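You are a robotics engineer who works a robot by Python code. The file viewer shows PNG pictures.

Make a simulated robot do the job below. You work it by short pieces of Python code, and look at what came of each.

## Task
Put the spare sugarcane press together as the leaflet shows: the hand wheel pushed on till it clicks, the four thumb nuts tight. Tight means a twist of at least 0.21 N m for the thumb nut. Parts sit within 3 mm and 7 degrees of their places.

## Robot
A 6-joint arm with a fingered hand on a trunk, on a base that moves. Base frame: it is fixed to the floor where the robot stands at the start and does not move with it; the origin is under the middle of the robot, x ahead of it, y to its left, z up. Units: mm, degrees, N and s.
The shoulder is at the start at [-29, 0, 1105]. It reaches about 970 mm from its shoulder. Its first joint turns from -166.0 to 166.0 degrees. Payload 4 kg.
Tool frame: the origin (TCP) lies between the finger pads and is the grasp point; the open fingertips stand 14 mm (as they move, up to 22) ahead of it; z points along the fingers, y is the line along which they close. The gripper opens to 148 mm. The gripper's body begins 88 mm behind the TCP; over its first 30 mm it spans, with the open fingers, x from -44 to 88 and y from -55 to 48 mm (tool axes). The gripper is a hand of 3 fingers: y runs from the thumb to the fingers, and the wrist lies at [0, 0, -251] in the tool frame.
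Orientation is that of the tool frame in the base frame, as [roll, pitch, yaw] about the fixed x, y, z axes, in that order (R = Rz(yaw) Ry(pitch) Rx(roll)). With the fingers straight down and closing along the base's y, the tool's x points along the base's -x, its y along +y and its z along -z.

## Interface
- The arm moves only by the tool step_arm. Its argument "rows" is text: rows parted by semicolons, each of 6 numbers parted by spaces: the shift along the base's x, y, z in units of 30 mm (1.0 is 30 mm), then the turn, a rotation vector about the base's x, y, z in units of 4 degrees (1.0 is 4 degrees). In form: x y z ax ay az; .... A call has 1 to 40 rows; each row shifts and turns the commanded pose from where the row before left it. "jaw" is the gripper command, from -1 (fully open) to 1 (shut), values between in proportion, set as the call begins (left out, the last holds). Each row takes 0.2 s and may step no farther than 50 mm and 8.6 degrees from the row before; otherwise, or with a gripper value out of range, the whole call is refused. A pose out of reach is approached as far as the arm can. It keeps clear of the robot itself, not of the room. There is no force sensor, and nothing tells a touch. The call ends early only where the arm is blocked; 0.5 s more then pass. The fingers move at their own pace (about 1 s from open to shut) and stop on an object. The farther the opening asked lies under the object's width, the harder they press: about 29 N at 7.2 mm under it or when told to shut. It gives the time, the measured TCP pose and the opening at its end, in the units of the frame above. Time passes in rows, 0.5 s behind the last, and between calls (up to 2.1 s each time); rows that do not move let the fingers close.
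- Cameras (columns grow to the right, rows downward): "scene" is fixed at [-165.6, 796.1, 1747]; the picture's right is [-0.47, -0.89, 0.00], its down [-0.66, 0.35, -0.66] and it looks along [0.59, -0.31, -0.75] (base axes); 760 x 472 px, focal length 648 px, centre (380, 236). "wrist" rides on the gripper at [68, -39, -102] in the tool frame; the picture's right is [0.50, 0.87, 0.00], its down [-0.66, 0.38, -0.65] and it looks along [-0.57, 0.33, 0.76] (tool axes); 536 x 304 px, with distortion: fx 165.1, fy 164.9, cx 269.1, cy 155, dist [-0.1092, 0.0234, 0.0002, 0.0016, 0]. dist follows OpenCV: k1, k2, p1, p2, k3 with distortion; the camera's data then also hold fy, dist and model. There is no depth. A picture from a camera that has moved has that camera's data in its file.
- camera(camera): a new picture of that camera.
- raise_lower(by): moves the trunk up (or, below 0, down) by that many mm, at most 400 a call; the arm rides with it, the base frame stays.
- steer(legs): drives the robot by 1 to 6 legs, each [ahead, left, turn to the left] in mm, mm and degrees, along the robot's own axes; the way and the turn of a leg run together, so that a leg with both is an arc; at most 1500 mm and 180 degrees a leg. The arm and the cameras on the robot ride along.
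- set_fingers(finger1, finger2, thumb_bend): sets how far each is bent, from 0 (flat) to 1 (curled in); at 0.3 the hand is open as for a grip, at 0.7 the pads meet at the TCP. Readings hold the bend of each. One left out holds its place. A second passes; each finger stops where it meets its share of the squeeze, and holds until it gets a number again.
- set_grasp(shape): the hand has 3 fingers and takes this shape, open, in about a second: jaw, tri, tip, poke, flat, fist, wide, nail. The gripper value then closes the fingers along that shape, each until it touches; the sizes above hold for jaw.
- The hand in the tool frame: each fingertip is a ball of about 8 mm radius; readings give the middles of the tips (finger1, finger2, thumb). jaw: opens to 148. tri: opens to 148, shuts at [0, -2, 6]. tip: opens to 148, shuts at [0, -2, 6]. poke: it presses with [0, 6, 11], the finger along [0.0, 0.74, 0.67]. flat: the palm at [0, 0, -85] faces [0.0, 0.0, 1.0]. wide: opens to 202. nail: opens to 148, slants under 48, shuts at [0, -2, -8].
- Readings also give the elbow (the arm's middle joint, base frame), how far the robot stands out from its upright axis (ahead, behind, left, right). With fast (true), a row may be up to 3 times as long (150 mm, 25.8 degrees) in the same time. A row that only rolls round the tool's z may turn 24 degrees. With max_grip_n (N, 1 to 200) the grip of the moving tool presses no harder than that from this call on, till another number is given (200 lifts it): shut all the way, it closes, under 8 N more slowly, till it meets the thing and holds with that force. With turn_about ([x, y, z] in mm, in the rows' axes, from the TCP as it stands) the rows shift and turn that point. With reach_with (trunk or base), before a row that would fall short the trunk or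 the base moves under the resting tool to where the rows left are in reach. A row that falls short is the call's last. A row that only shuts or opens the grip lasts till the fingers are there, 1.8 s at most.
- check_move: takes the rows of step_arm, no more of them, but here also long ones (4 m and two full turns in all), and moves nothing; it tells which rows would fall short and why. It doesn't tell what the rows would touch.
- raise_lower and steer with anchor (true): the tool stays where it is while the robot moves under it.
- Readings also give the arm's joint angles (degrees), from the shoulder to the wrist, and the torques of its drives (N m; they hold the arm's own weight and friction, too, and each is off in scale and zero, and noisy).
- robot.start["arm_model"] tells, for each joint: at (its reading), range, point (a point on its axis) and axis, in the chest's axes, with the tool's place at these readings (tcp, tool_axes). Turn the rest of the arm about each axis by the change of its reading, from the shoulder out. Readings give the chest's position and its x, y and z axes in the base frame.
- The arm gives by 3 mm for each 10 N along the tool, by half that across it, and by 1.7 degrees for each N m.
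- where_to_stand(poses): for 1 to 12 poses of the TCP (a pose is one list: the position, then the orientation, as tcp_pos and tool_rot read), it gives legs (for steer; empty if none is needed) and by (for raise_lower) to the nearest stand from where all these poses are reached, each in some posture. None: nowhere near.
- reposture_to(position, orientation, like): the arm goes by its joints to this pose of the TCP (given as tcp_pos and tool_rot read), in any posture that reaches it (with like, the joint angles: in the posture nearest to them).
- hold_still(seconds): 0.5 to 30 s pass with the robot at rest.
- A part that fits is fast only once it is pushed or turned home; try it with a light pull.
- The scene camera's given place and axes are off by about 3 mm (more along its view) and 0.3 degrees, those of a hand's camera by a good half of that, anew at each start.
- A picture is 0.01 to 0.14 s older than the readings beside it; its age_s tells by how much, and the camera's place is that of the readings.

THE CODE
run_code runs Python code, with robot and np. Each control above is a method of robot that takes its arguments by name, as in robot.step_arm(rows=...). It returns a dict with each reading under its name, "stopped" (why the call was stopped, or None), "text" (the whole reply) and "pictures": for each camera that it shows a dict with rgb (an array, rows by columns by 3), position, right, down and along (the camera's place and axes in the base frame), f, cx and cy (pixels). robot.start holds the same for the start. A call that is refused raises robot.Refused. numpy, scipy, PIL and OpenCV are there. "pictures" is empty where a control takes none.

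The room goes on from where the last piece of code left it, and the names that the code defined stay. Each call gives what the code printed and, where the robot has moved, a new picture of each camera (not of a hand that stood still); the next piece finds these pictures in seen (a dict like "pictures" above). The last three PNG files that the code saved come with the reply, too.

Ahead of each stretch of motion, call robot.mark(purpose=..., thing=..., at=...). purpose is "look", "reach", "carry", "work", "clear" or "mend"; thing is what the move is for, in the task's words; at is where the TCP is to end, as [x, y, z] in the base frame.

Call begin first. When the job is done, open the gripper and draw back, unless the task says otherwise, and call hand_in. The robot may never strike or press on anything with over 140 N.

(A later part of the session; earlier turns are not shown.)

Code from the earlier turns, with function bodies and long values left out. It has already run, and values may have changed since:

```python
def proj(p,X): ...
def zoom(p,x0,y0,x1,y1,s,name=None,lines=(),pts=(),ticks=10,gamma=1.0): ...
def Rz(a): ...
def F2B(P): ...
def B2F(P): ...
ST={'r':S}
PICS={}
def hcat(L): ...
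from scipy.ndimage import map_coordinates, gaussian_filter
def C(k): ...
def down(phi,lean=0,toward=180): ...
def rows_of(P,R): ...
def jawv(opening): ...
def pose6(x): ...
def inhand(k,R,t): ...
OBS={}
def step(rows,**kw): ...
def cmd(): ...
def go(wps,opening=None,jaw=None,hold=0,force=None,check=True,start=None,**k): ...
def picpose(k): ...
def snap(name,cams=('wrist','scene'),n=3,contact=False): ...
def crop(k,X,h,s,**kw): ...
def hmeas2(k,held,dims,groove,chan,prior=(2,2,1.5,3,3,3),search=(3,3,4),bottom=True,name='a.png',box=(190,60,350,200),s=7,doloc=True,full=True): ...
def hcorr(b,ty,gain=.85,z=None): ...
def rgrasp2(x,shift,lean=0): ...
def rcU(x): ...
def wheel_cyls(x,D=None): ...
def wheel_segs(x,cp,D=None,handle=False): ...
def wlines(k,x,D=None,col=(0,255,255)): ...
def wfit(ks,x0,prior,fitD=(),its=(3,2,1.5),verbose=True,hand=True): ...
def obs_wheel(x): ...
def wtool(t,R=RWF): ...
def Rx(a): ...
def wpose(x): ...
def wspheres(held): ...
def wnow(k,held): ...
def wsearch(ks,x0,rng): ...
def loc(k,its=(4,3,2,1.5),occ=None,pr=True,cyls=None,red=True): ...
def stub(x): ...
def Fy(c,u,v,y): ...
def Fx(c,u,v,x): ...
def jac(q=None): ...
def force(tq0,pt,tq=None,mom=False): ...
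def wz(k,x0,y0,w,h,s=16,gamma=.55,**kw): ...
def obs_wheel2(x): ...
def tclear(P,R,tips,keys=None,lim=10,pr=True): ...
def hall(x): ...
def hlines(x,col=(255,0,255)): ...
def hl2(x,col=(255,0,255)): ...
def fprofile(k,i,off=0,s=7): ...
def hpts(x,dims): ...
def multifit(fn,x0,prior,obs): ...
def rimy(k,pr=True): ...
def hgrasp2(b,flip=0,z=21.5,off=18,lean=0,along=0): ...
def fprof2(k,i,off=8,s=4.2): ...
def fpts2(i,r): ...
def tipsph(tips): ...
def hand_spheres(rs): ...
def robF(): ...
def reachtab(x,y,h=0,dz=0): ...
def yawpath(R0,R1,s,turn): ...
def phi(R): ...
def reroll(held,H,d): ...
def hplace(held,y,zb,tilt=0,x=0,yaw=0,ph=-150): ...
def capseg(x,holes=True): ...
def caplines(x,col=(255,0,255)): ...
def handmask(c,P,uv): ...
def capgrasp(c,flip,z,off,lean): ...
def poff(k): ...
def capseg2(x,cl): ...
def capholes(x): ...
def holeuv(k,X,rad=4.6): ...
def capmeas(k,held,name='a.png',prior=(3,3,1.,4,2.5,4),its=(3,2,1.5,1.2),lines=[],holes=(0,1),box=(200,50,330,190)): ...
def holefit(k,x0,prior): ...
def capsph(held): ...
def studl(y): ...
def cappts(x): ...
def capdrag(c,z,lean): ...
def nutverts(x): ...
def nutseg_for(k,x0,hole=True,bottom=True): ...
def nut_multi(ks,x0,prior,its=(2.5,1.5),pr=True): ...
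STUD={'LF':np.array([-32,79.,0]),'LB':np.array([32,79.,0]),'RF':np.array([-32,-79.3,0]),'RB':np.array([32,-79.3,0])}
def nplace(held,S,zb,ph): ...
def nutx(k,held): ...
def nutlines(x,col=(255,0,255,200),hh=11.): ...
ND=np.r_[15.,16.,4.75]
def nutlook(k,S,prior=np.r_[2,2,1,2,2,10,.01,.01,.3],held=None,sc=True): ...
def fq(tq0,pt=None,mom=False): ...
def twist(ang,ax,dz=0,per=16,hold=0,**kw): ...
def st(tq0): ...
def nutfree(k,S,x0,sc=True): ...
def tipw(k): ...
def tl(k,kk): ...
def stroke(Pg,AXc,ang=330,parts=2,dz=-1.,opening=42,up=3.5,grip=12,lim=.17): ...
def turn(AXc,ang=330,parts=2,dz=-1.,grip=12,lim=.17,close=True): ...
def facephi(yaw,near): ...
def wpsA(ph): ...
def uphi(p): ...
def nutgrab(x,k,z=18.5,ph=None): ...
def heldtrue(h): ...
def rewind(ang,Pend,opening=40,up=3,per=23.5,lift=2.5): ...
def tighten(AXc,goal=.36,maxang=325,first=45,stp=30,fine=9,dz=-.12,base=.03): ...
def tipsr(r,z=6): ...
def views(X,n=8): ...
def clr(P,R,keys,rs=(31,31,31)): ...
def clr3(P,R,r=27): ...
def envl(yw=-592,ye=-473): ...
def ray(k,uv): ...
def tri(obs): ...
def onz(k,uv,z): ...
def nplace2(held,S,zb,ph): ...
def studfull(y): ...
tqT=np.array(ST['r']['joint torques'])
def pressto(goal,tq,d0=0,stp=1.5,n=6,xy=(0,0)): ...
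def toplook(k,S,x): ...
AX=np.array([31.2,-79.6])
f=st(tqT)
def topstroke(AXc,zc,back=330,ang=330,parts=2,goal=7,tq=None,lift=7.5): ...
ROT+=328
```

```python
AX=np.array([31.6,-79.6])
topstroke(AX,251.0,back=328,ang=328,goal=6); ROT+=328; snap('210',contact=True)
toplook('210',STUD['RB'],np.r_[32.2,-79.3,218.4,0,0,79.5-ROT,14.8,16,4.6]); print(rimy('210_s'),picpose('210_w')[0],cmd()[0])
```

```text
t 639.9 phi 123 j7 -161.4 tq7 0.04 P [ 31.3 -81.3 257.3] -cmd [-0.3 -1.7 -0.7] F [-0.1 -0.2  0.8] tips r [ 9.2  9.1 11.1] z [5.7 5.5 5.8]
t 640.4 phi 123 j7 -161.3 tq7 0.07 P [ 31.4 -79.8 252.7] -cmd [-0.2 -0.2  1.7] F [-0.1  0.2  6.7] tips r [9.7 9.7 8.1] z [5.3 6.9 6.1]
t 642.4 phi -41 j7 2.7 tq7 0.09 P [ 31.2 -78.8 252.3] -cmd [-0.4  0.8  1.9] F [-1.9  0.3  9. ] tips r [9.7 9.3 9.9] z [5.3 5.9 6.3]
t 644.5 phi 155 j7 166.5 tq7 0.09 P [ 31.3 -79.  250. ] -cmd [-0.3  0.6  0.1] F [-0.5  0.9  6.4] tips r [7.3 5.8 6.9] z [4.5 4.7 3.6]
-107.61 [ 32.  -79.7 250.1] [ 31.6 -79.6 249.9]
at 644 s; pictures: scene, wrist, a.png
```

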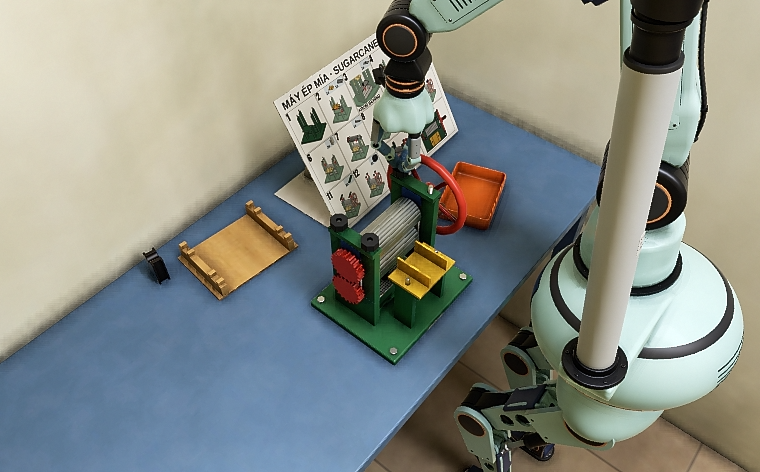

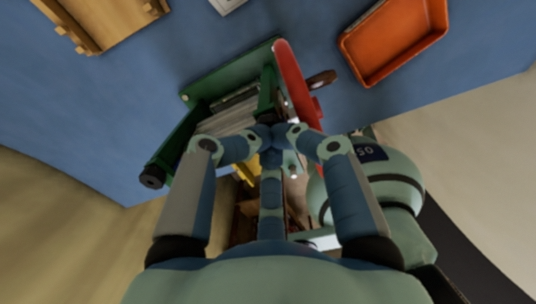

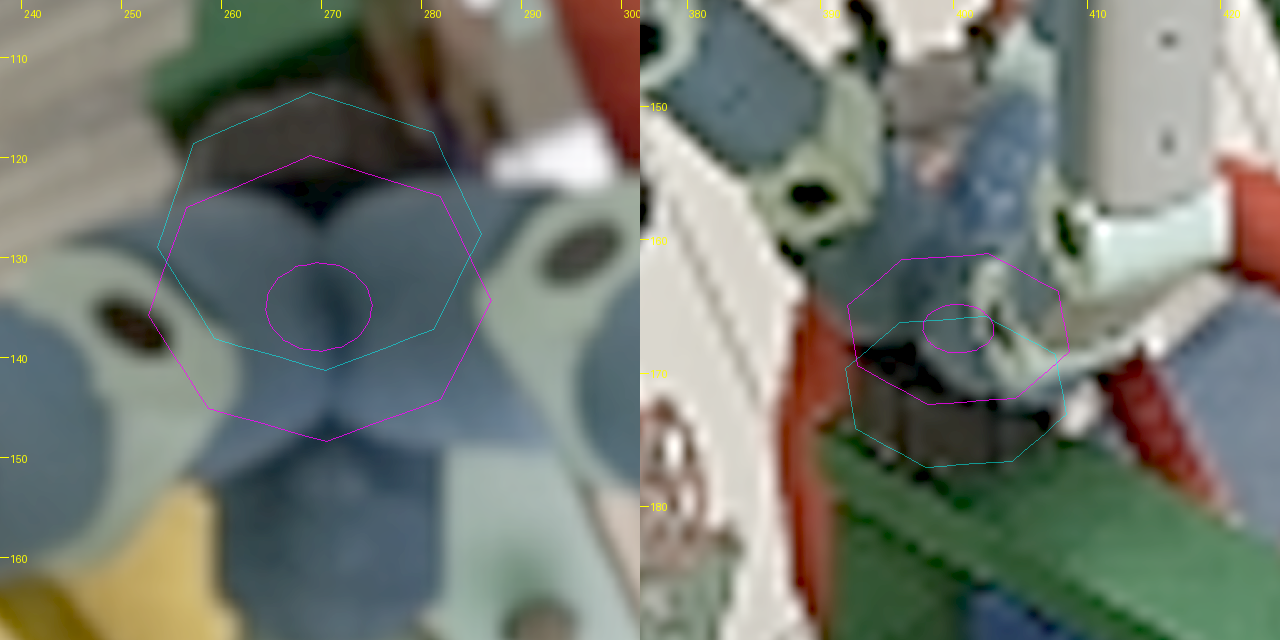

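```python
def liftback(AXc,phi_end,lift=8):
    P0,R0=cmd(); back=(phi_end-phi(R0))%360; n=int(np.ceil(back/23.5)); P1=np.r_[AXc,P0[2]+lift]
    step(rows_of([P0,P0+[0,0,lift*.6],P1],[R0]*3)+rows_of([P1]*(n+1),[Rz(back*i/n)@R0 for i in range(n+1)])); return back
print(liftback(AX,88)); step(['0 0 0 0 0 0'],jaw=jawv(34)); st(tqT); snap('211')
c=[nut_multi(['211_w'],np.r_[32,-78.5,217.5,0,0,y0,ND],np.r_[2,2,1.5,.5,.5,15,.01,.01,.3],its=(4,3,2,1.5)) for y0 in(0,22)]
x7=nutfree('211',STUD['RB'],c[0])
hcat([crop(k,X,16,20,gamma=.6) for k,X in(('211_w',(32,-79.3,232)),('187_w',(-32,79,232)))]).save('b.png')
hcat([crop('211_s',X,14,15,gamma=.6,lines=nutlines(np.r_[X[:2],217.3,0,0,0,14.8,16,4.6])[2:]) for X in(np.array([32,-79.3,232]),np.array([32,79,232]),np.array([-32,79,232]))]).save('c.png')
```

```text
293.00383698191695
t 648.9 phi 88 j7 -126.6 tq7 0.07 P [ 31.9 -79.4 255.8] -cmd [ 0.3  0.2 -2.1] F [-0.   0.3  0.2] tips r [24.8 24.1 25.1] z [5.5 5.8 5.1]
nut [ 32.58 -76.13 217.43  -0.17  -0.04 -12.12  15.    16.     4.69] [(87, 0.11)]
nut [ 32.59 -76.14 217.46  -0.15   0.08  32.54  15.    16.     4.71] [(87, 0.12)]
nut [ 32.58 -76.06 217.31  -0.21  -0.07 -12.22  15.    16.     4.68] [(87, 0.12)]
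at 649 s; pictures: scene, wrist, a.png, b.png, c.png
```

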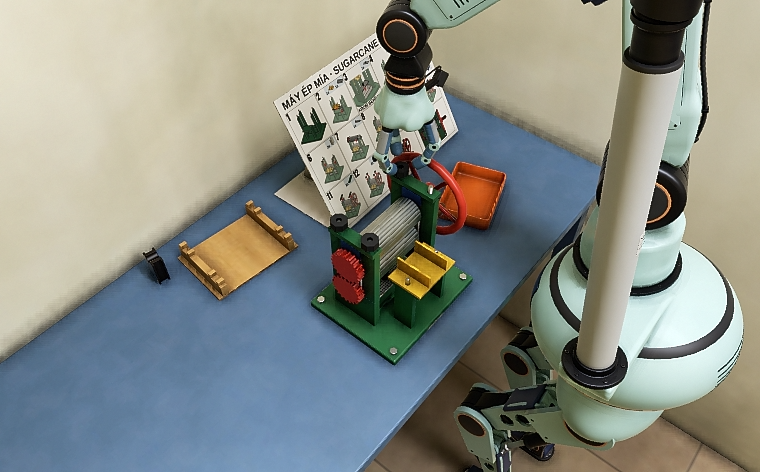

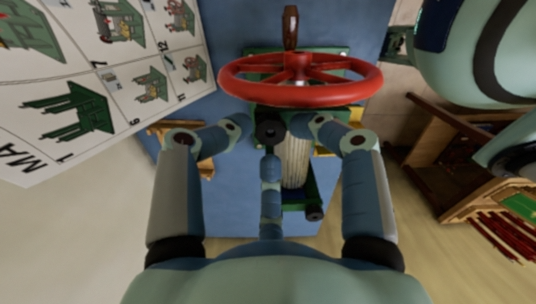

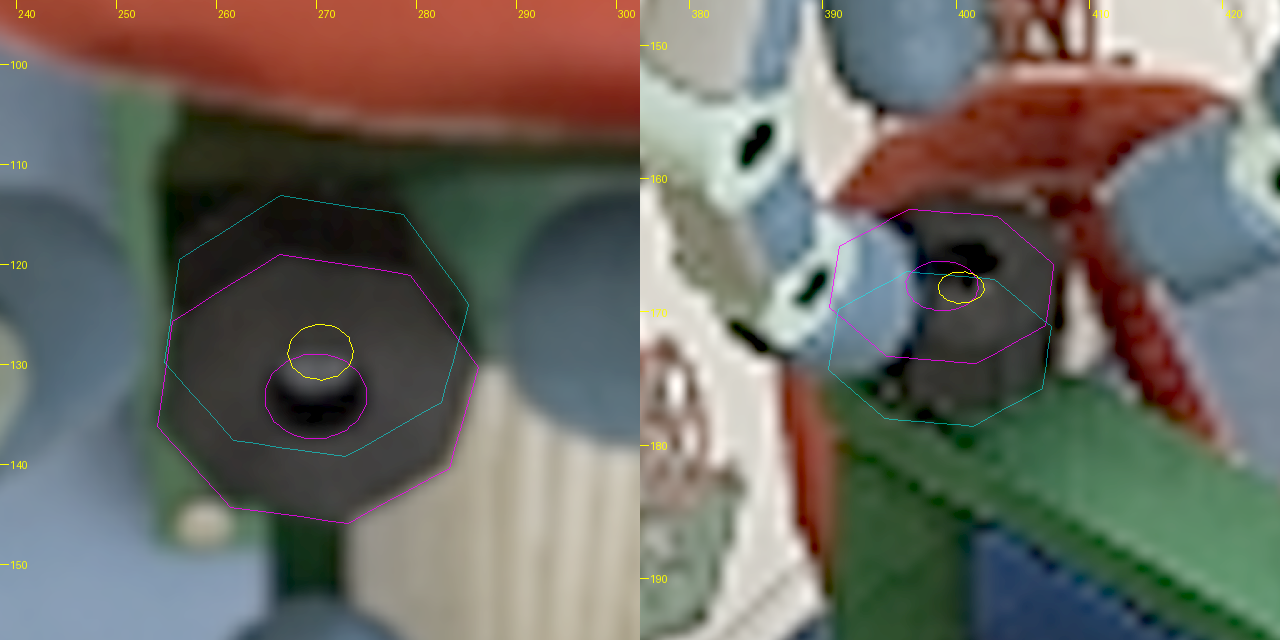

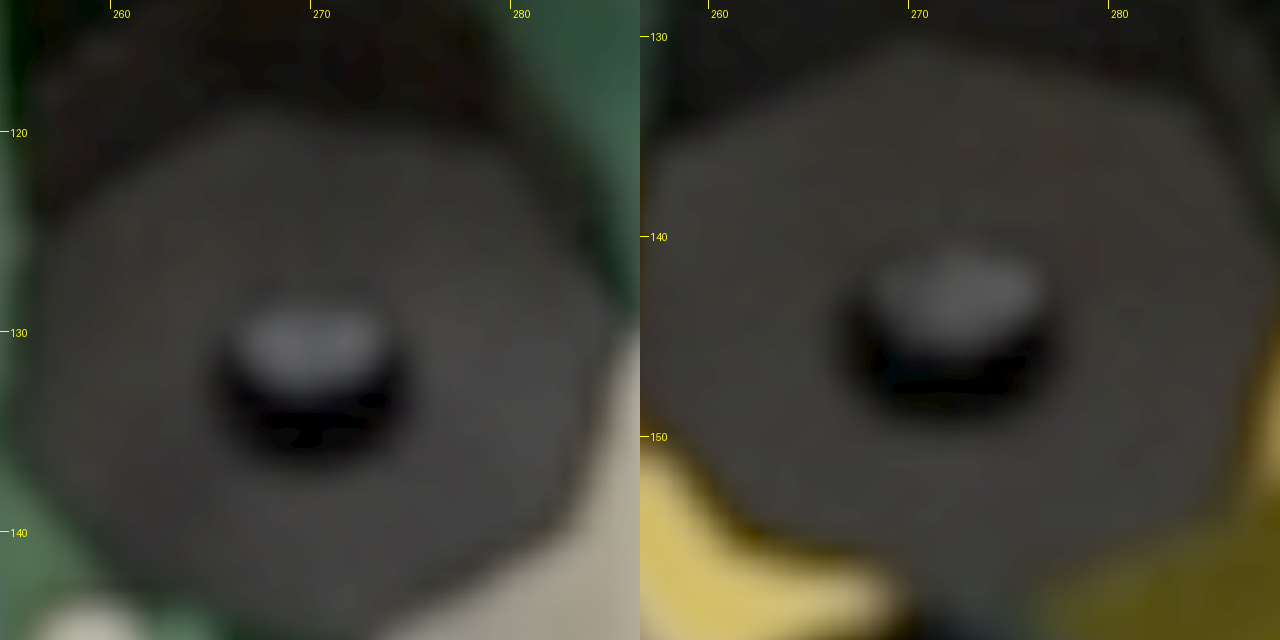

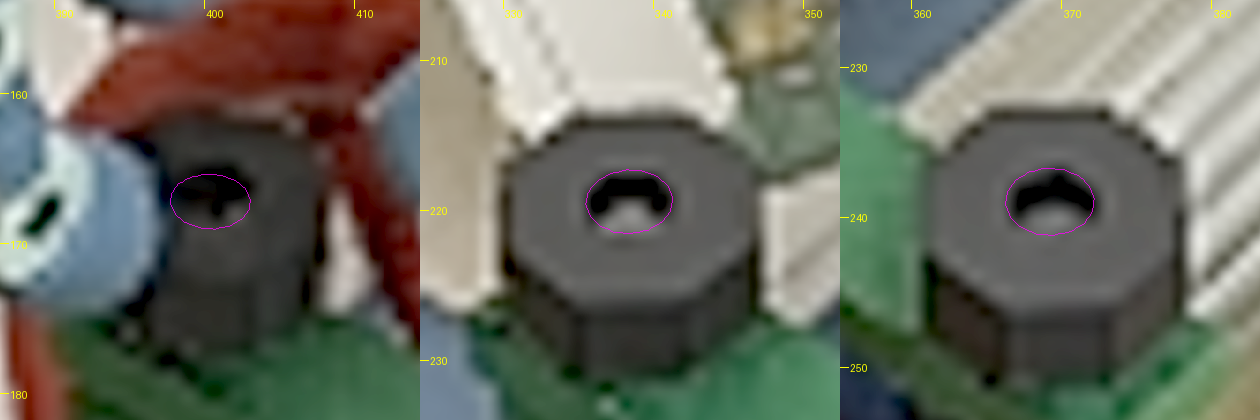

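```python
step(['0 0 0 0 0 0'],jaw=jawv(6)); P0,R0=cmd(); AX=np.array([31.6,-80.0])
step(rows_of([P0,np.r_[AX,P0[2]],np.r_[AX,P0[2]]],[R0,Rz(17)@R0,Rz(34)@R0])); st(tqT)
pressto(9,tqT,d0=6.5,stp=1.2,n=4)
for a in(110,80,70,66):
    twist(-a,AX,dz=-1.1*a/330,per=21); f=st(tqT); ROT+=a; snap('212_%d'%ROT,contact=True)
    if ST['r']['joint torques'][6]>.16 or np.abs(f[:2]).max()>9: break
ks=[k for k in PICS if k.startswith('212_') and k.endswith('_w')]
hcat([zoom(C(k),248,100,294,152,7,gamma=.55) for k in ks]).save('a.png'); print(ks,rimy(ks[-1][:-1]+'s'))
```

```text
t 650.9 phi 122 j7 -160.8 tq7 0.06 P [ 32.3 -79.8 257.8] -cmd [ 0.7  0.2 -0.1] F [-0.1  0.1  0.5] tips r [10.9 10.6 10.4] z [5.7 6.9 6.2]
t 651.4 phi 122 j7 -160.8 tq7 0.08 P [ 31.6 -80.6 252.6] -cmd [ 0.1 -0.6  1.2] F [-0.2  0.3  6.5] tips r [10.5 10.6 10.4] z [5.4 6.9 6.2]
t 651.7 phi 122 j7 -160.7 tq7 0.04 P [ 31.9 -80.5 252.3] -cmd [ 0.3 -0.5  2.1] F [-1.6 -1.1 13. ] tips r [10.7 10.6 10.3] z [5.6 6.9 4.7]
t 653.4 phi 12 j7 -50.7 tq7 0.1 P [ 30.4 -79.6 252. ] -cmd [-1.2  0.4  2.2] F [-3.1  1.7 14.9] tips r [10.7 10.3 11.2] z [5.8 5.9 6.3]
t 654.7 phi -68 j7 29.6 tq7 0.1 P [ 30.4 -79.6 251.9] -cmd [-1.2  0.4  2.3] F [-2.5  3.  12.7] tips r [10.4 11.  13.9] z [4.9 4.5 6.8]
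t 656.0 phi -138 j7 99.7 tq7 0.06 P [ 31.5 -77.9 251.1] -cmd [-0.1  2.1  1.8] F [-1.1  6.6 11.4] tips r [ 9.7 10.4 13.9] z [6.1 6.1 6.8]
t 657.3 phi 156 j7 165.3 tq7 0.06 P [ 32.2 -79.8 251.6] -cmd [0.6 0.2 2.5] F [ 1.   2.8 11.7] tips r [11.7 11.7  5.6] z [5.7 5.9 2. ]
['212_1089_w', '212_1169_w', '212_1239_w', '212_1305_w'] -107.6
at 657 s; pictures: scene, wrist, a.png
```

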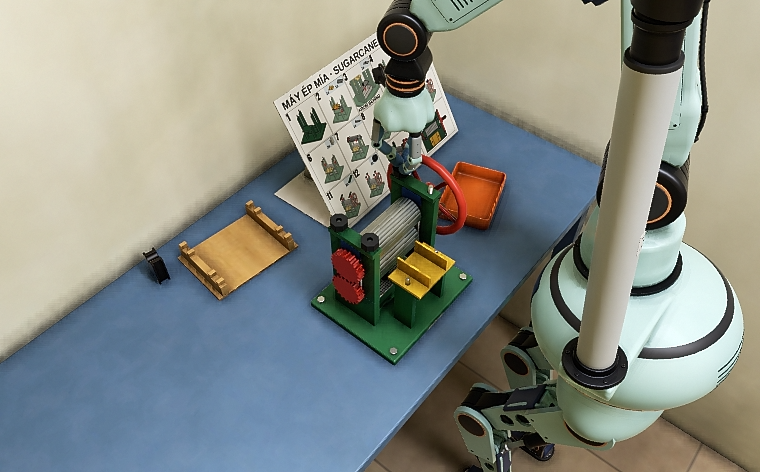

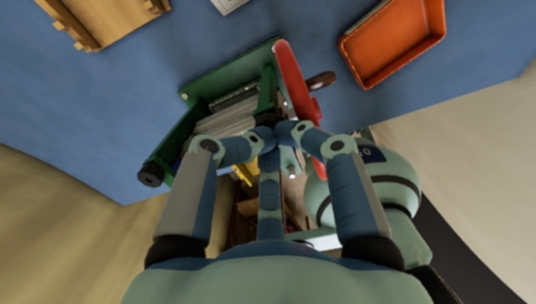

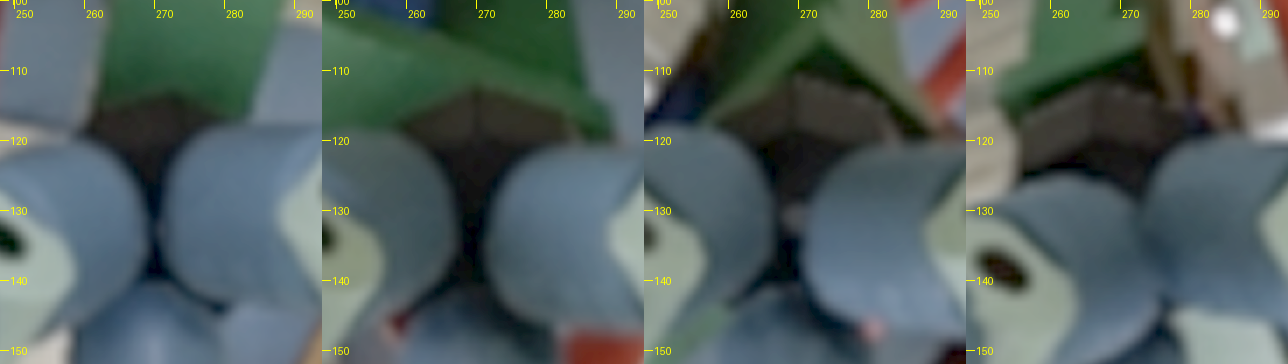

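```python
print(liftback(AX,90,lift=9)); step(['0 0 0 0 0 0'],jaw=jawv(34)); st(tqT); snap('213')
c=[nut_multi(['213_w'],np.r_[32,-77,217,0,0,y0,ND],np.r_[2,2,1.5,.5,.5,15,.01,.01,.3],its=(4,3,2,1.5)) for y0 in(0,22)]
x7=nutfree('213',STUD['RB'],c[0])
def holecrop(k,x,h=9,s=24): R,t=pose6(x); return crop(k,t+[0,0,x[7]],h,s,gamma=.6)
x211=nut_multi(['211_w'],np.r_[32.6,-76.1,217.4,0,0,-12,ND],np.r_[2,2,1.5,.5,.5,15,.01,.01,.3]); x187=nut_multi(['187_w'],np.r_[-33.1,77.7,215.6,0,0,132.5,ND],np.r_[2,2,1.5,.5,.5,15,.01,.01,.3])
hcat([holecrop('211_w',x211),holecrop('213_w',x7),holecrop('187_w',x187)]).save('b.png')
```

```text
293.998636981917
t 661.5 phi 90 j7 -128.5 tq7 0.06 P [ 31.5 -79.9 255.3] -cmd [-0.1  0.1 -2.8] F [0.  0.1 0.3] tips r [24.6 25.2 25.2] z [5.8 5.7 5.6]
nut [ 32.46 -76.39 217.16  -0.13  -0.17   3.63  15.    16.     4.72] [(83, 0.13)]
nut [ 32.42 -76.58 217.45  -0.08  -0.16   5.6   15.    16.     4.72] [(81, 0.12)]
nut [ 32.5  -76.42 217.18  -0.23  -0.33   3.64  15.    16.     4.71] [(83, 0.12)]
nut [ 32.58 -75.95 217.21  -0.07  -0.04 -12.23  15.    16.     4.7 ] [(87, 0.12)]
nut [-33.26  77.5  215.29  -0.23   0.36 132.25  15.    16.     4.81] [(87, 0.13)]
at 662 s; pictures: scene, wrist, a.png, b.png
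```

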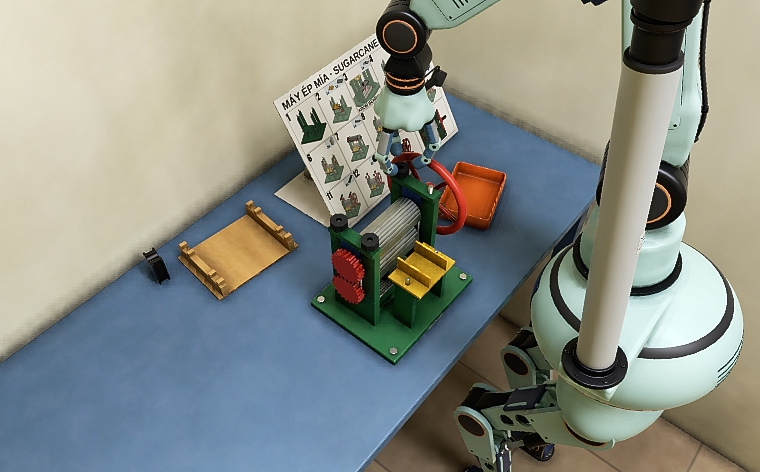

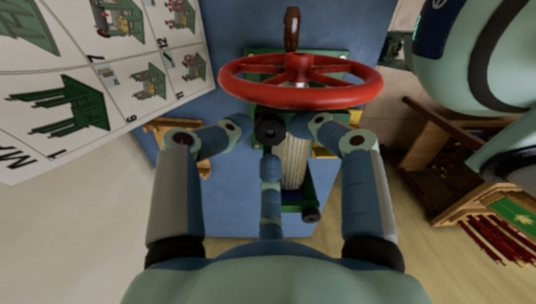

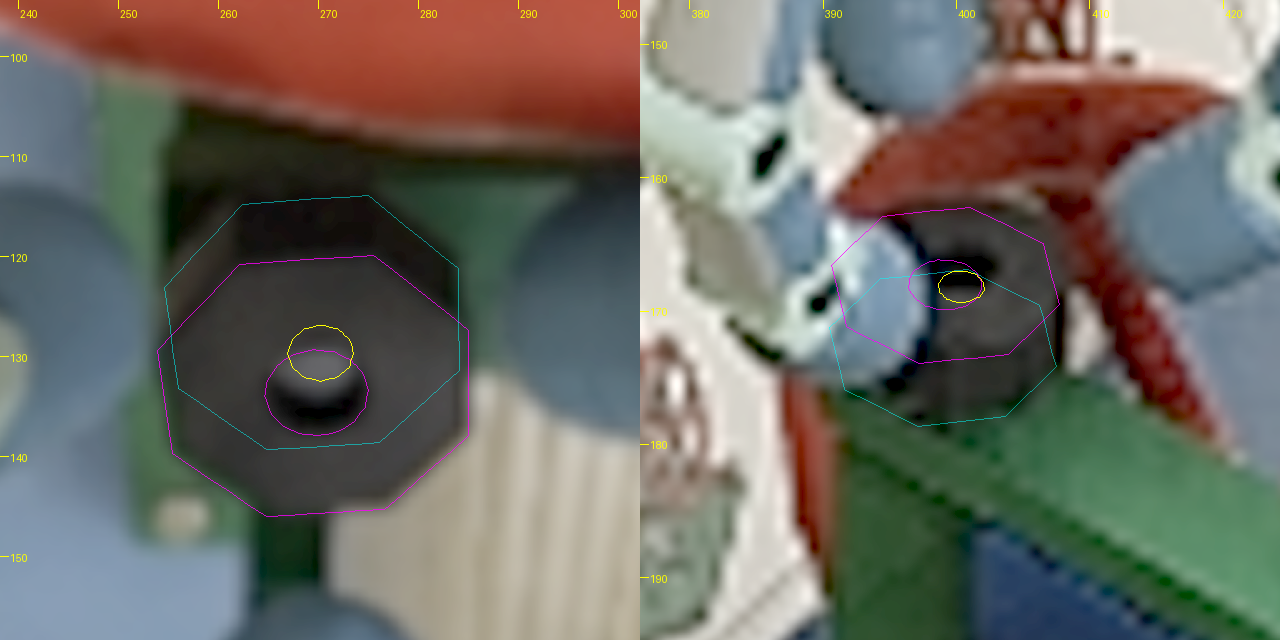

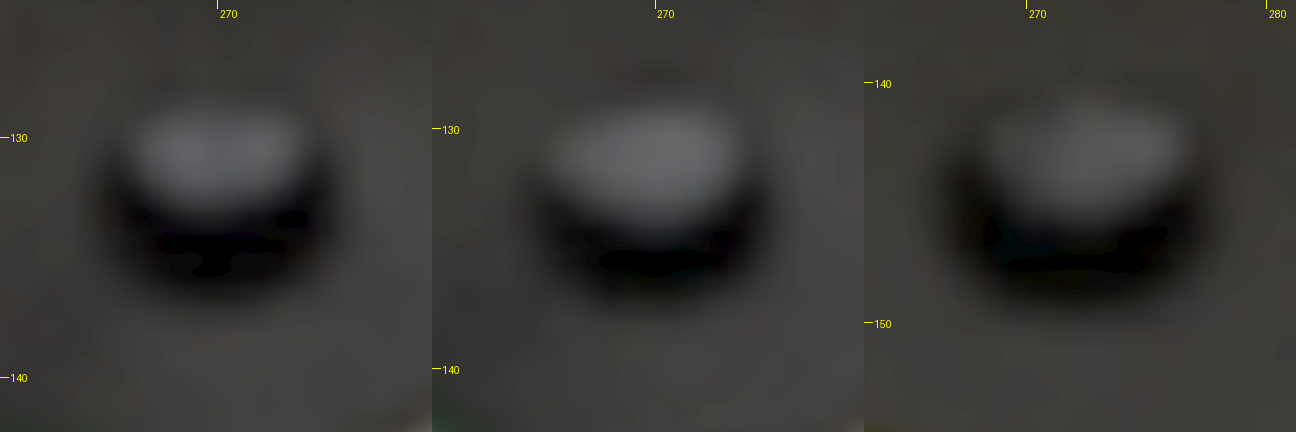

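```python
def corner(k,y0s=(0,15,30)):
    return None
step(['0 0 0 0 0 0'],jaw=jawv(5)); P0,R0=cmd(); AX=np.array([31.7,-80.0])
step(rows_of([P0,np.r_[AX,P0[2]],np.r_[AX,P0[2]]],[R0,Rz(16)@R0,Rz(32)@R0])); st(tqT)
pressto(8,tqT,d0=6.8,stp=1.2,n=4); snap('214_0',contact=True); A=0
for a in(83,67):
    twist(-a,AX,dz=-.6*a/330,per=21); f=st(tqT); A+=a; snap('214_%d'%A,contact=True)
    if ST['r']['joint torques'][6]>.2 or np.abs(f[:2]).max()>9: break
ks=[k for k in PICS if k.startswith('214_') and k.endswith('_w')]
hcat([zoom(C(k),248,100,294,152,8,gamma=.55) for k in ks]).save('a.png'); print(ks,rimy(ks[-1][:-1]+'s'))
```

```text
t 663.9 phi 122 j7 -160.7 tq7 0.01 P [ 33.2 -82.  255.6] -cmd [ 1.5 -2.  -2.5] F [ 0.2  0.6 -0.2] tips r [9.7 9.8 9.8] z [6.1 5.9 5.5]
t 664.4 phi 122 j7 -160.4 tq7 0.04 P [ 31.5 -80.3 252.2] -cmd [-0.2 -0.3  0.9] F [ 0.2 -1.2 10.9] tips r [ 9.7 10.3  9.8] z [6.1 5.5 5.5]
t 665.7 phi 39 j7 -77.3 tq7 0.01 P [ 31.2 -81.1 251.3] -cmd [-0.5 -1.1  0.1] F [ 1.4 -0.4  6.6] tips r [10.2 11.  10.3] z [4.4 4.1 4.5]
t 667.0 phi -28 j7 -10.0 tq7 0.09 P [ 30.4 -80.6 252.5] -cmd [-1.3 -0.6  1.5] F [-1.   0.2  9.7] tips r [10.8  9.8 11. ] z [6.6 6.3 6.4]
['214_0_w', '214_83_w', '214_150_w'] -107.65
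at 667 s; pictures: scene, wrist, a.png
```

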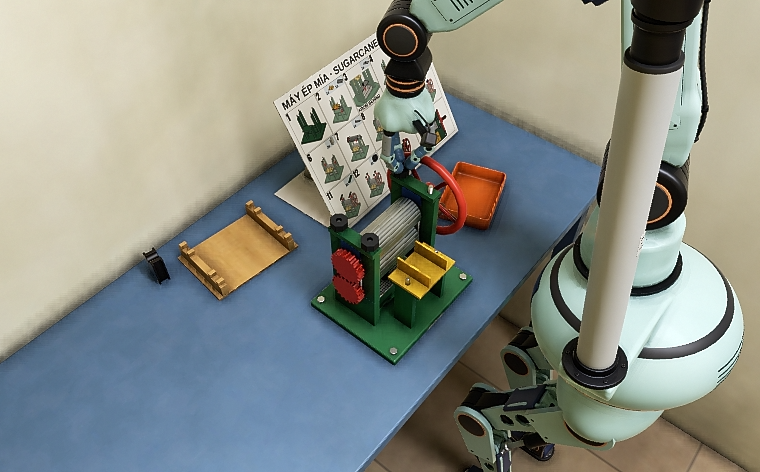

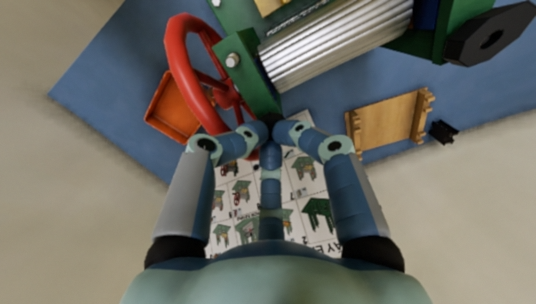

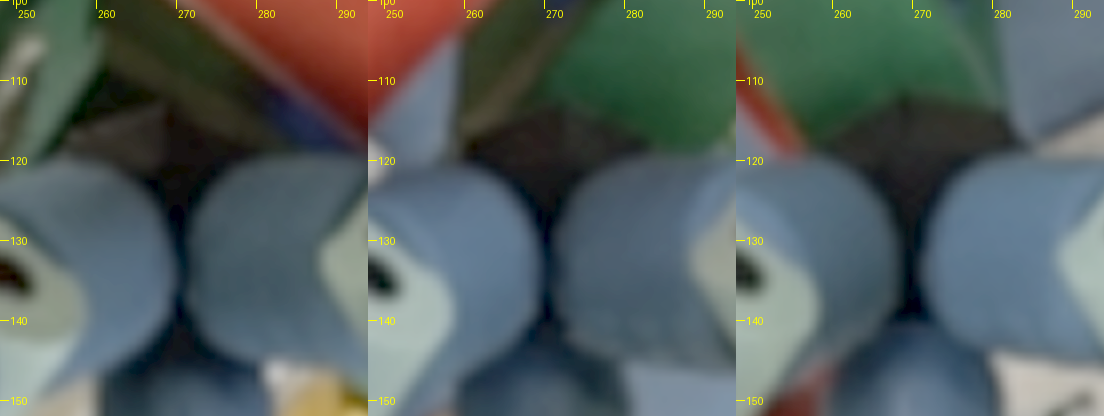

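```python
OBS['whrim']=('tor',np.array([0,-115.0,162.]),np.array([0,1.,0]),79.5,7.4)
S=np.array([32.2,-79.3,0])
for z in(237,240):
    for r in(20,25):
        print(z,r,[(p,tclear([S+[0,0,z]],[down(p)],tipsr(r),keys=['whrim'],pr=False)) for p in range(-65,-14,5)])
for z in(238,):
  for ln in(3,6):
    for r in(20,25):
        print('lean',ln,z,r,[(p,tclear([S+[0,8*np.sin(np.radians(ln)),z]],[down(p,ln,90)],tipsr(r),keys=['whrim'],pr=False)) for p in range(-65,-14,5)])
```

```text
237 20 [(-65, -4.7), (-60, -3.0), (-55, -1.3), (-50, 0.5), (-45, 2.4), (-40, 4.4), (-35, 6.4), (-30, 5.1), (-25, 2.9), (-20, 1.0), (-15, -0.8)]
237 25 [(-65, -7.3), (-60, -5.4), (-55, -3.5), (-50, -1.6), (-45, 0.4), (-40, 2.6), (-35, 4.8), (-30, 3.0), (-25, 0.6), (-20, -1.7), (-15, -3.8)]
240 20 [(-65, -3.1), (-60, -1.6), (-55, 0.1), (-50, 1.9), (-45, 3.7), (-40, 5.5), (-35, 7.3), (-30, 5.7), (-25, 3.7), (-20, 1.8), (-15, 0.1)]
240 25 [(-65, -5.7), (-60, -4.0), (-55, -2.2), (-50, -0.3), (-45, 1.7), (-40, 3.6), (-35, 5.6), (-30, 3.6), (-25, 1.3), (-20, -0.8), (-15, -2.8)]
lean 3 238 20 [(-65, -3.2), (-60, -1.7), (-55, -0.0), (-50, 1.7), (-45, 3.5), (-40, 5.2), (-35, 7.0), (-30, 6.2), (-25, 4.2), (-20, 2.3), (-15, 0.6)]
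lean 3 238 25 [(-65, -5.8), (-60, -4.2), (-55, -2.4), (-50, -0.5), (-45, 1.4), (-40, 3.3), (-35, 5.3), (-30, 4.1), (-25, 1.8), (-20, -0.4), (-15, -2.3)]
lean 6 238 20 [(-65, -2.2), (-60, -0.7), (-55, 0.9), (-50, 2.4), (-45, 4.0), (-40, 5.7), (-35, 7.5), (-30, 7.1), (-25, 5.2), (-20, 3.3), (-15, 1.7)]
lean 6 238 25 [(-65, -4.9), (-60, -3.3), (-55, -1.6), (-50, 0.1), (-45, 1.8), (-40, 3.6), (-35, 5.6), (-30, 4.9), (-25, 2.6), (-20, 0.5), (-15, -1.4)]
at 667 s; pictures: none, as the robot has not moved
```

```python
P0,R0=cmd(); Rg=down(-30)
step(rows_of([P0,P0+[0,0,4],np.r_[AX,P0[2]+6.5]],[R0,R0,Rg])); step(['0 0 0 0 0 0'],jaw=jawv(36)); st(tqT); snap('215')
c=[nut_multi(['215_w'],np.r_[33,-80,217,0,0,y0,ND],np.r_[2,2,1.5,.5,.5,15,.01,.01,.3],its=(4,3,2,1.5)) for y0 in(3,25)]
x7=nutfree('215',STUD['RB'],c[0]); h=inhand('215_w',*pose6(x7))[1]; print(h,picpose('215_w')[0],cmd()[0]); holecrop('215_w',x7).save('b.png')
```

```text
t 668.6 phi -30 j7 -8.1 tq7 0.04 P [ 31.2 -79.8 256.3] -cmd [-0.5  0.2 -1.2] F [0.1 0.2 0.4] tips r [25.4 25.8 26.1] z [5.9 6.1 5.8]
nut [ 34.15 -78.06 216.01   0.02   0.08   6.6   15.    16.     4.86] [(84, 0.12)]
nut [ 34.18 -78.08 215.97   0.02   0.08   7.05  15.    16.     4.86] [(85, 0.12)]
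nut [ 34.32 -78.14 215.72   0.04   0.06   6.86  15.    16.     4.9 ] [(85, 0.1)]
[ 0.8  2.6 40.9] [ 32.5 -80.1 256.6] [ 31.7 -80.  257.5]
at 669 s; pictures: scene, wrist, a.png, b.png
```

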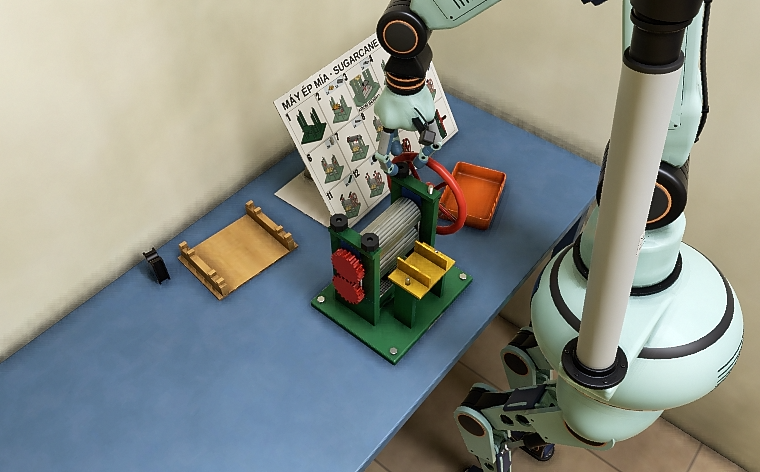

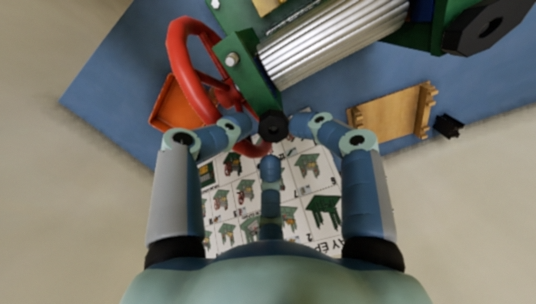

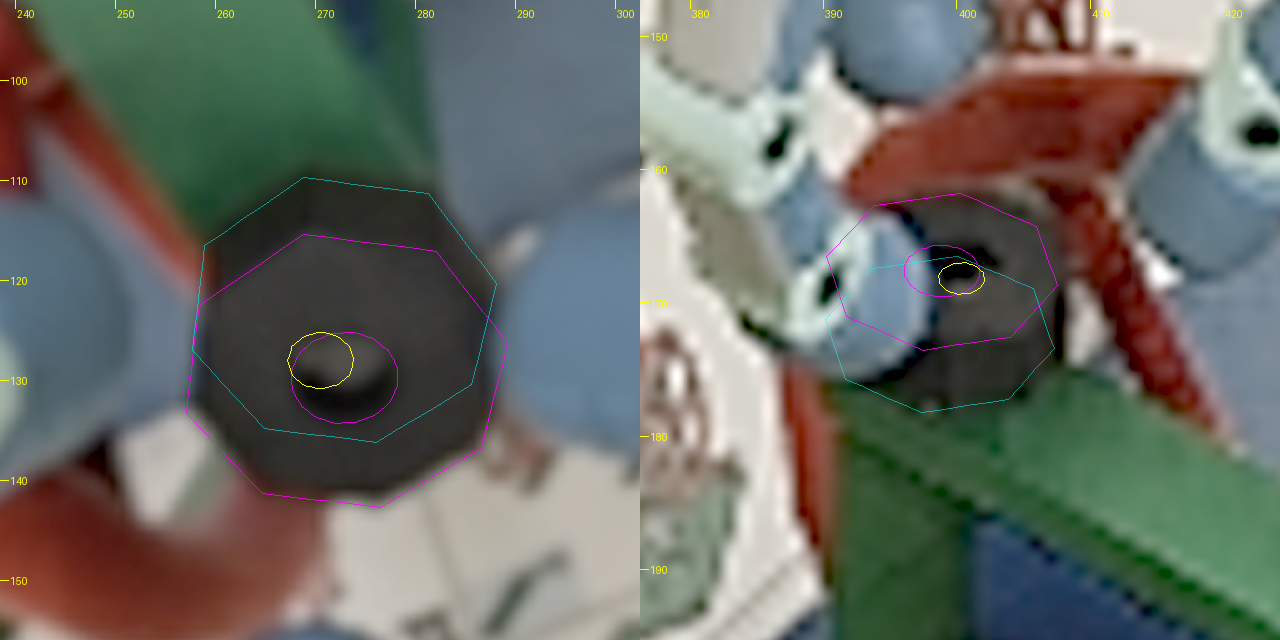

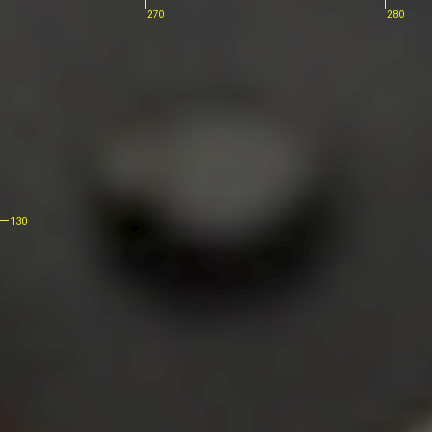

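```python
P0,R0=cmd(); Pg=np.r_[P0[0]+.2,P0[1]+1.4,238.7]
go([(np.r_[Pg[:2],250],down(-32),8),(Pg,down(-28),8)],w=8.3); f=st(tqT)
tqA=np.array(ST['r']['joint torques']); tqA[6]=.04
def sidetw(AXc,steps=(10,8,7),goal=.36,grip=14):
    step(['0 0 0 0 0 0'],jaw=1,max_grip_n=grip); f=st(tqA)
    if np.abs(f[:3]).max()>8: print('force'); return 0
    for d in steps:
        twist(-d,AXc,per=10); f=st(tqA); t=ST['r']['joint torques'][6]-.04
        if t>=goal or np.abs(f[:2]).max()>9: break
    return t
if np.abs(f[:3]).max()<4:
    AXs=Pg[:2]+(down(-28)@[.4,1.,0])[:2]; print(sidetw(AXs))
snap('216',contact=True); x8=nutfree('216',STUD['RB'],np.r_[x7[:5],x7[5]-15,ND]); print(rimy('216_s'))
```

```text
t 669.7 phi -28 j7 -9.4 tq7 0.0 P [ 32.1 -79.5 237.1] -cmd [ 0.2 -0.9 -1.6] F [-0.   0.2  0.2] tips r [25.4 25.8 26.1] z [5.9 6.1 5.8]
t 671.5 phi -28 j7 -9.5 tq7 0.1 P [ 32.1 -79.6 236.7] -cmd [ 0.2 -1.  -2. ] F [-1.5 -1.7 -2.9] tips r [20.4 19.7 18.5] z [6.  4.8 6.5]
t 672.1 phi -38 j7 0.3 tq7 0.02 P [ 32.2 -79.6 236.7] -cmd [ 0.4 -1.1 -2. ] F [-2.4 -2.8 -2.9] tips r [18.5 18.  18.5] z [6.5 4.9 6.5]
t 672.7 phi -46 j7 8.0 tq7 0.1 P [ 31.9 -79.6 237.1] -cmd [ 0.3 -1.3 -1.6] F [-1.7 -3.  -5.8] tips r [18.5 17.8 18.5] z [6.5 6.4 6.5]
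t 673.3 phi -53 j7 14.9 tq7 0.1 P [ 31.9 -79.6 237.1] -cmd [ 0.3 -1.4 -1.6] F [-2.  -2.3 -5.8] tips r [20.  19.1 18.5] z [5.7 6.2 6.5]
0.060000000000000005
nut [ 34.03 -79.59 216.4    0.07  -0.01 -15.97  15.    16.     4.88] [(87, 0.17)]
-107.91
at 673 s; pictures: scene, wrist, a.png
```

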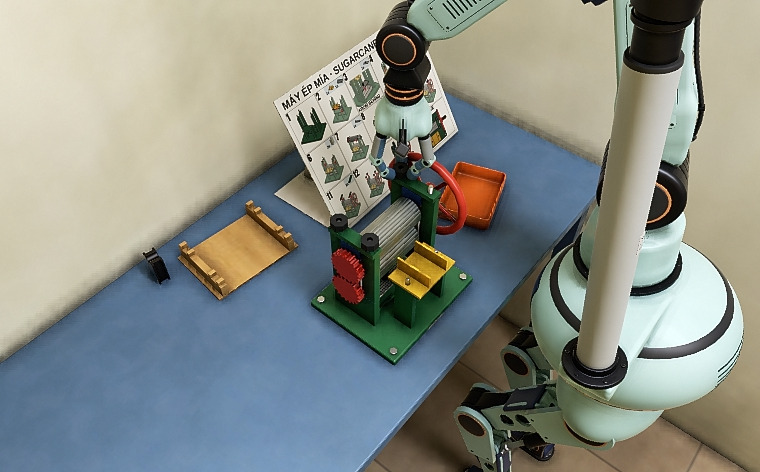

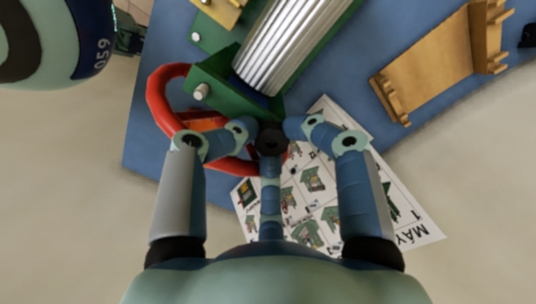

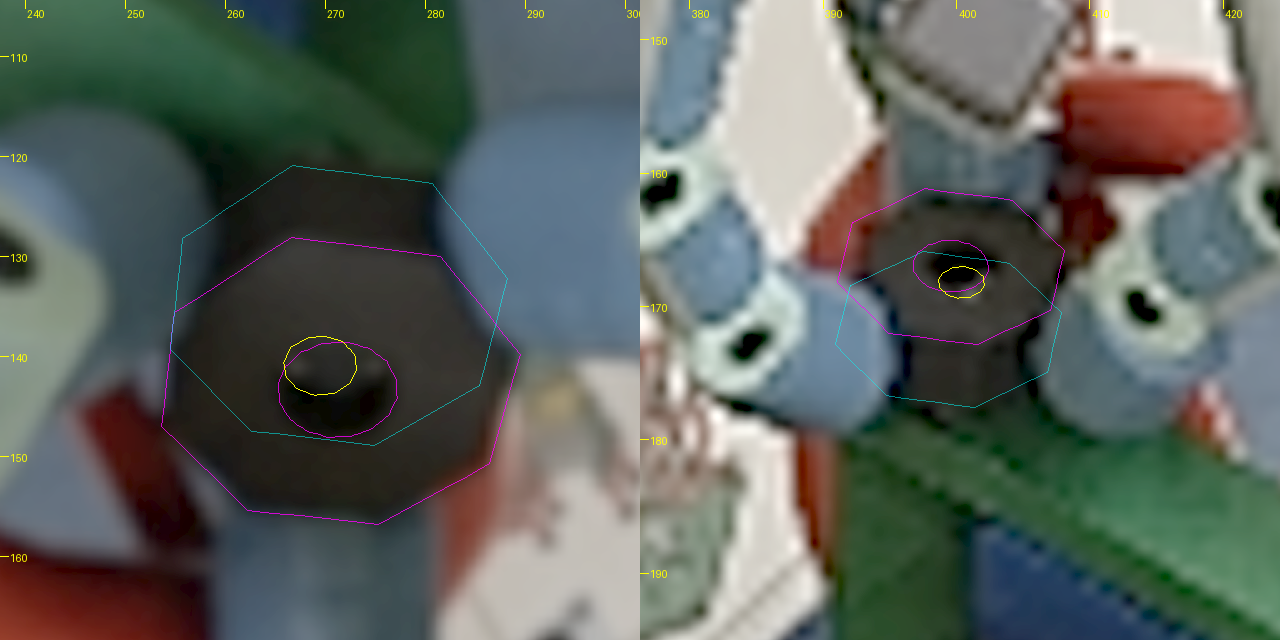

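```python
def depth(k,x0,pr=True):
    x=nut_multi([k],x0,np.r_[2,2,1.5,.5,.5,15,.01,.01,.3],its=(3,2,1.5),pr=False); c=C(k); T=np.r_[x[:2],x[2]+x[7]]; cam=B2F(c['position']); u=T-cam; th=np.arctan2(np.hypot(*u[:2]),-u[2]); u=np.r_[u[:2],0]/np.hypot(*u[:2]); w=np.cross([0,0,1.],u)
    s=np.arange(-6,9,.1); g=c['rgb'].astype(float).mean(2); pf=np.mean([map_coordinates(g,proj(c,F2B(T+np.outer(s,u)+w*o))[:,::-1].T,order=3) for o in(-.6,0,.6)],0)
    i=np.argmin(np.where((s>0)&(s<4.5),pf,999)); lo=0; hiL=pf[(s>-3)&(s<s[i])].max(); hiR=np.median(pf[s>7])
    j=i
    while pf[j]<hiL/2 and j>0: j-=1
    m=i
    while pf[m]<hiR/2: m+=1
    d=((s[m]-s[j])-1.9)/np.tan(th)
    if pr: print(k,'edges %.1f %.1f'%(s[j],s[m]),'lev %.0f %.0f %.0f'%(hiL,pf[i],hiR),'theta %.0f'%np.degrees(th),'depth %.2f'%d,'yaw %.1f'%(x[5]%45))
    return d
for k,x0 in [('183_w',[-32.9,80.1,217.8,0,0,86.9]),('185_w',[-33.1,80,216.6,0,0,121.6]),('186_w',[-32.4,78,216.5,0,0,133.9]),('187_w',[-33.1,77.6,215.5,0,0,132.4]),('193_w',[31.4,79.7,218.9,0,0,186.2]),('194_w',[31.3,79.8,217.3,0,0,245.3]),('195_w',[31.8,79.3,216.2,0,0,264.7]),('196_w',[32.9,78.6,215.7,0,0,266.2]),('211_w',x211[:6]),('213_w',[32.5,-76.4,217.2,0,0,3.6]),('215_w',x7[:6]),('216_w',x8[:6])]:
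    depth(k,np.r_[x0,ND])
```

```text
183_w edges -1.4 4.7 lev 30 0 18 theta 39 depth 5.16 yaw 41.8
185_w edges -0.7 4.4 lev 65 0 20 theta 38 depth 4.04 yaw 31.8
186_w edges -0.1 4.4 lev 59 0 21 theta 39 depth 3.27 yaw 42.1
187_w edges -0.3 4.4 lev 39 0 24 theta 38 depth 3.61 yaw 42.4
193_w edges -2.2 4.4 lev 25 1 20 theta 39 depth 5.91 yaw 6.2
194_w edges -0.5 4.3 lev 53 1 20 theta 38 depth 3.65 yaw 20.3
195_w edges -0.0 4.5 lev 23 0 19 theta 37 depth 3.48 yaw 40.2
196_w edges -0.0 4.6 lev 16 1 22 theta 37 depth 3.62 yaw 41.3
211_w edges -0.8 4.3 lev 49 0 27 theta 34 depth 4.81 yaw 32.8
213_w edges -0.3 4.3 lev 55 -0 25 theta 34 depth 4.05 yaw 3.7
215_w edges 0.5 4.4 lev 35 2 15 theta 32 depth 3.16 yaw 7.0
216_w edges -0.1 4.7 lev 12 1 9 theta 37 depth 3.85 yaw 28.9
at 673 s; pictures: none, as the robot has not moved
```

```python
def sideback(Pg,ph,opening=33,up=3.):
    P0,R0=cmd(); Rg=down(ph); a=(ph-phi(R0)+180)%360-180
    step(rows_of([P0,P0+[0,.5,up],P0+[0,.5,up]],[R0]*3)+rows_of([P0+[0,.5,up],Pg+[0,.3,up],Pg+[0,0,up*.6],Pg],[R0,Rz(a/3)@R0,Rz(a*2/3)@R0,Rg]),jaw=jawv(opening)); return st(tqA)
Pg=Pg+[0,-.3,-.5]; AXs=Pg[:2]+(down(-28)@[.4,1.,0])[:2]
f=sideback(Pg,-27)
if np.abs(f[:3]).max()<4: print(sidetw(AXs,steps=(11,8,7)))
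snap('217',contact=True); x8=nutfree('217',STUD['RB'],np.r_[x8[:5],x8[5]-20,ND]); print(rimy('217_s'))
```

```text
t 674.7 phi -27 j7 -11.0 tq7 0.05 P [ 33.  -79.4 237.3] -cmd [ 1.1 -0.5 -0.9] F [0.2 0.3 0.3] tips r [25.1 23.4 24.8] z [6.4 5.1 6.2]
t 675.6 phi -27 j7 -10.8 tq7 0.03 P [ 32.9 -79.2 236.9] -cmd [ 1.  -0.3 -1.3] F [-0.6  0.1 -0. ] tips r [21.6 19.9 19.1] z [5.9 5.1 6.5]
t 676.5 phi -38 j7 0.3 tq7 0.02 P [ 32.9 -79.2 236.8] -cmd [ 1.1 -0.4 -1.4] F [ 1.7 -2.4 -0.3] tips r [20.1 19.5 19.1] z [4.5 4.7 6.5]
t 677.1 phi -46 j7 8.0 tq7 0.06 P [ 32.4 -80.  237.5] -cmd [ 0.8 -1.4 -0.7] F [ 0.6 -0.5  0. ] tips r [20.1 20.  18.7] z [4.5 4.9 5. ]
t 677.7 phi -53 j7 15.5 tq7 0.1 P [ 32.2 -79.7 237.5] -cmd [ 0.6 -1.2 -0.7] F [ 1.6 -2.4  0.2] tips r [21.2 20.  18.7] z [4.6 4.9 5. ]
0.060000000000000005
nut [ 33.41 -79.9  216.54   0.24  -0.13 -43.11  15.    16.     4.88] [(82, 0.19)]
-107.91
at 678 s; pictures: scene, wrist, a.png
```

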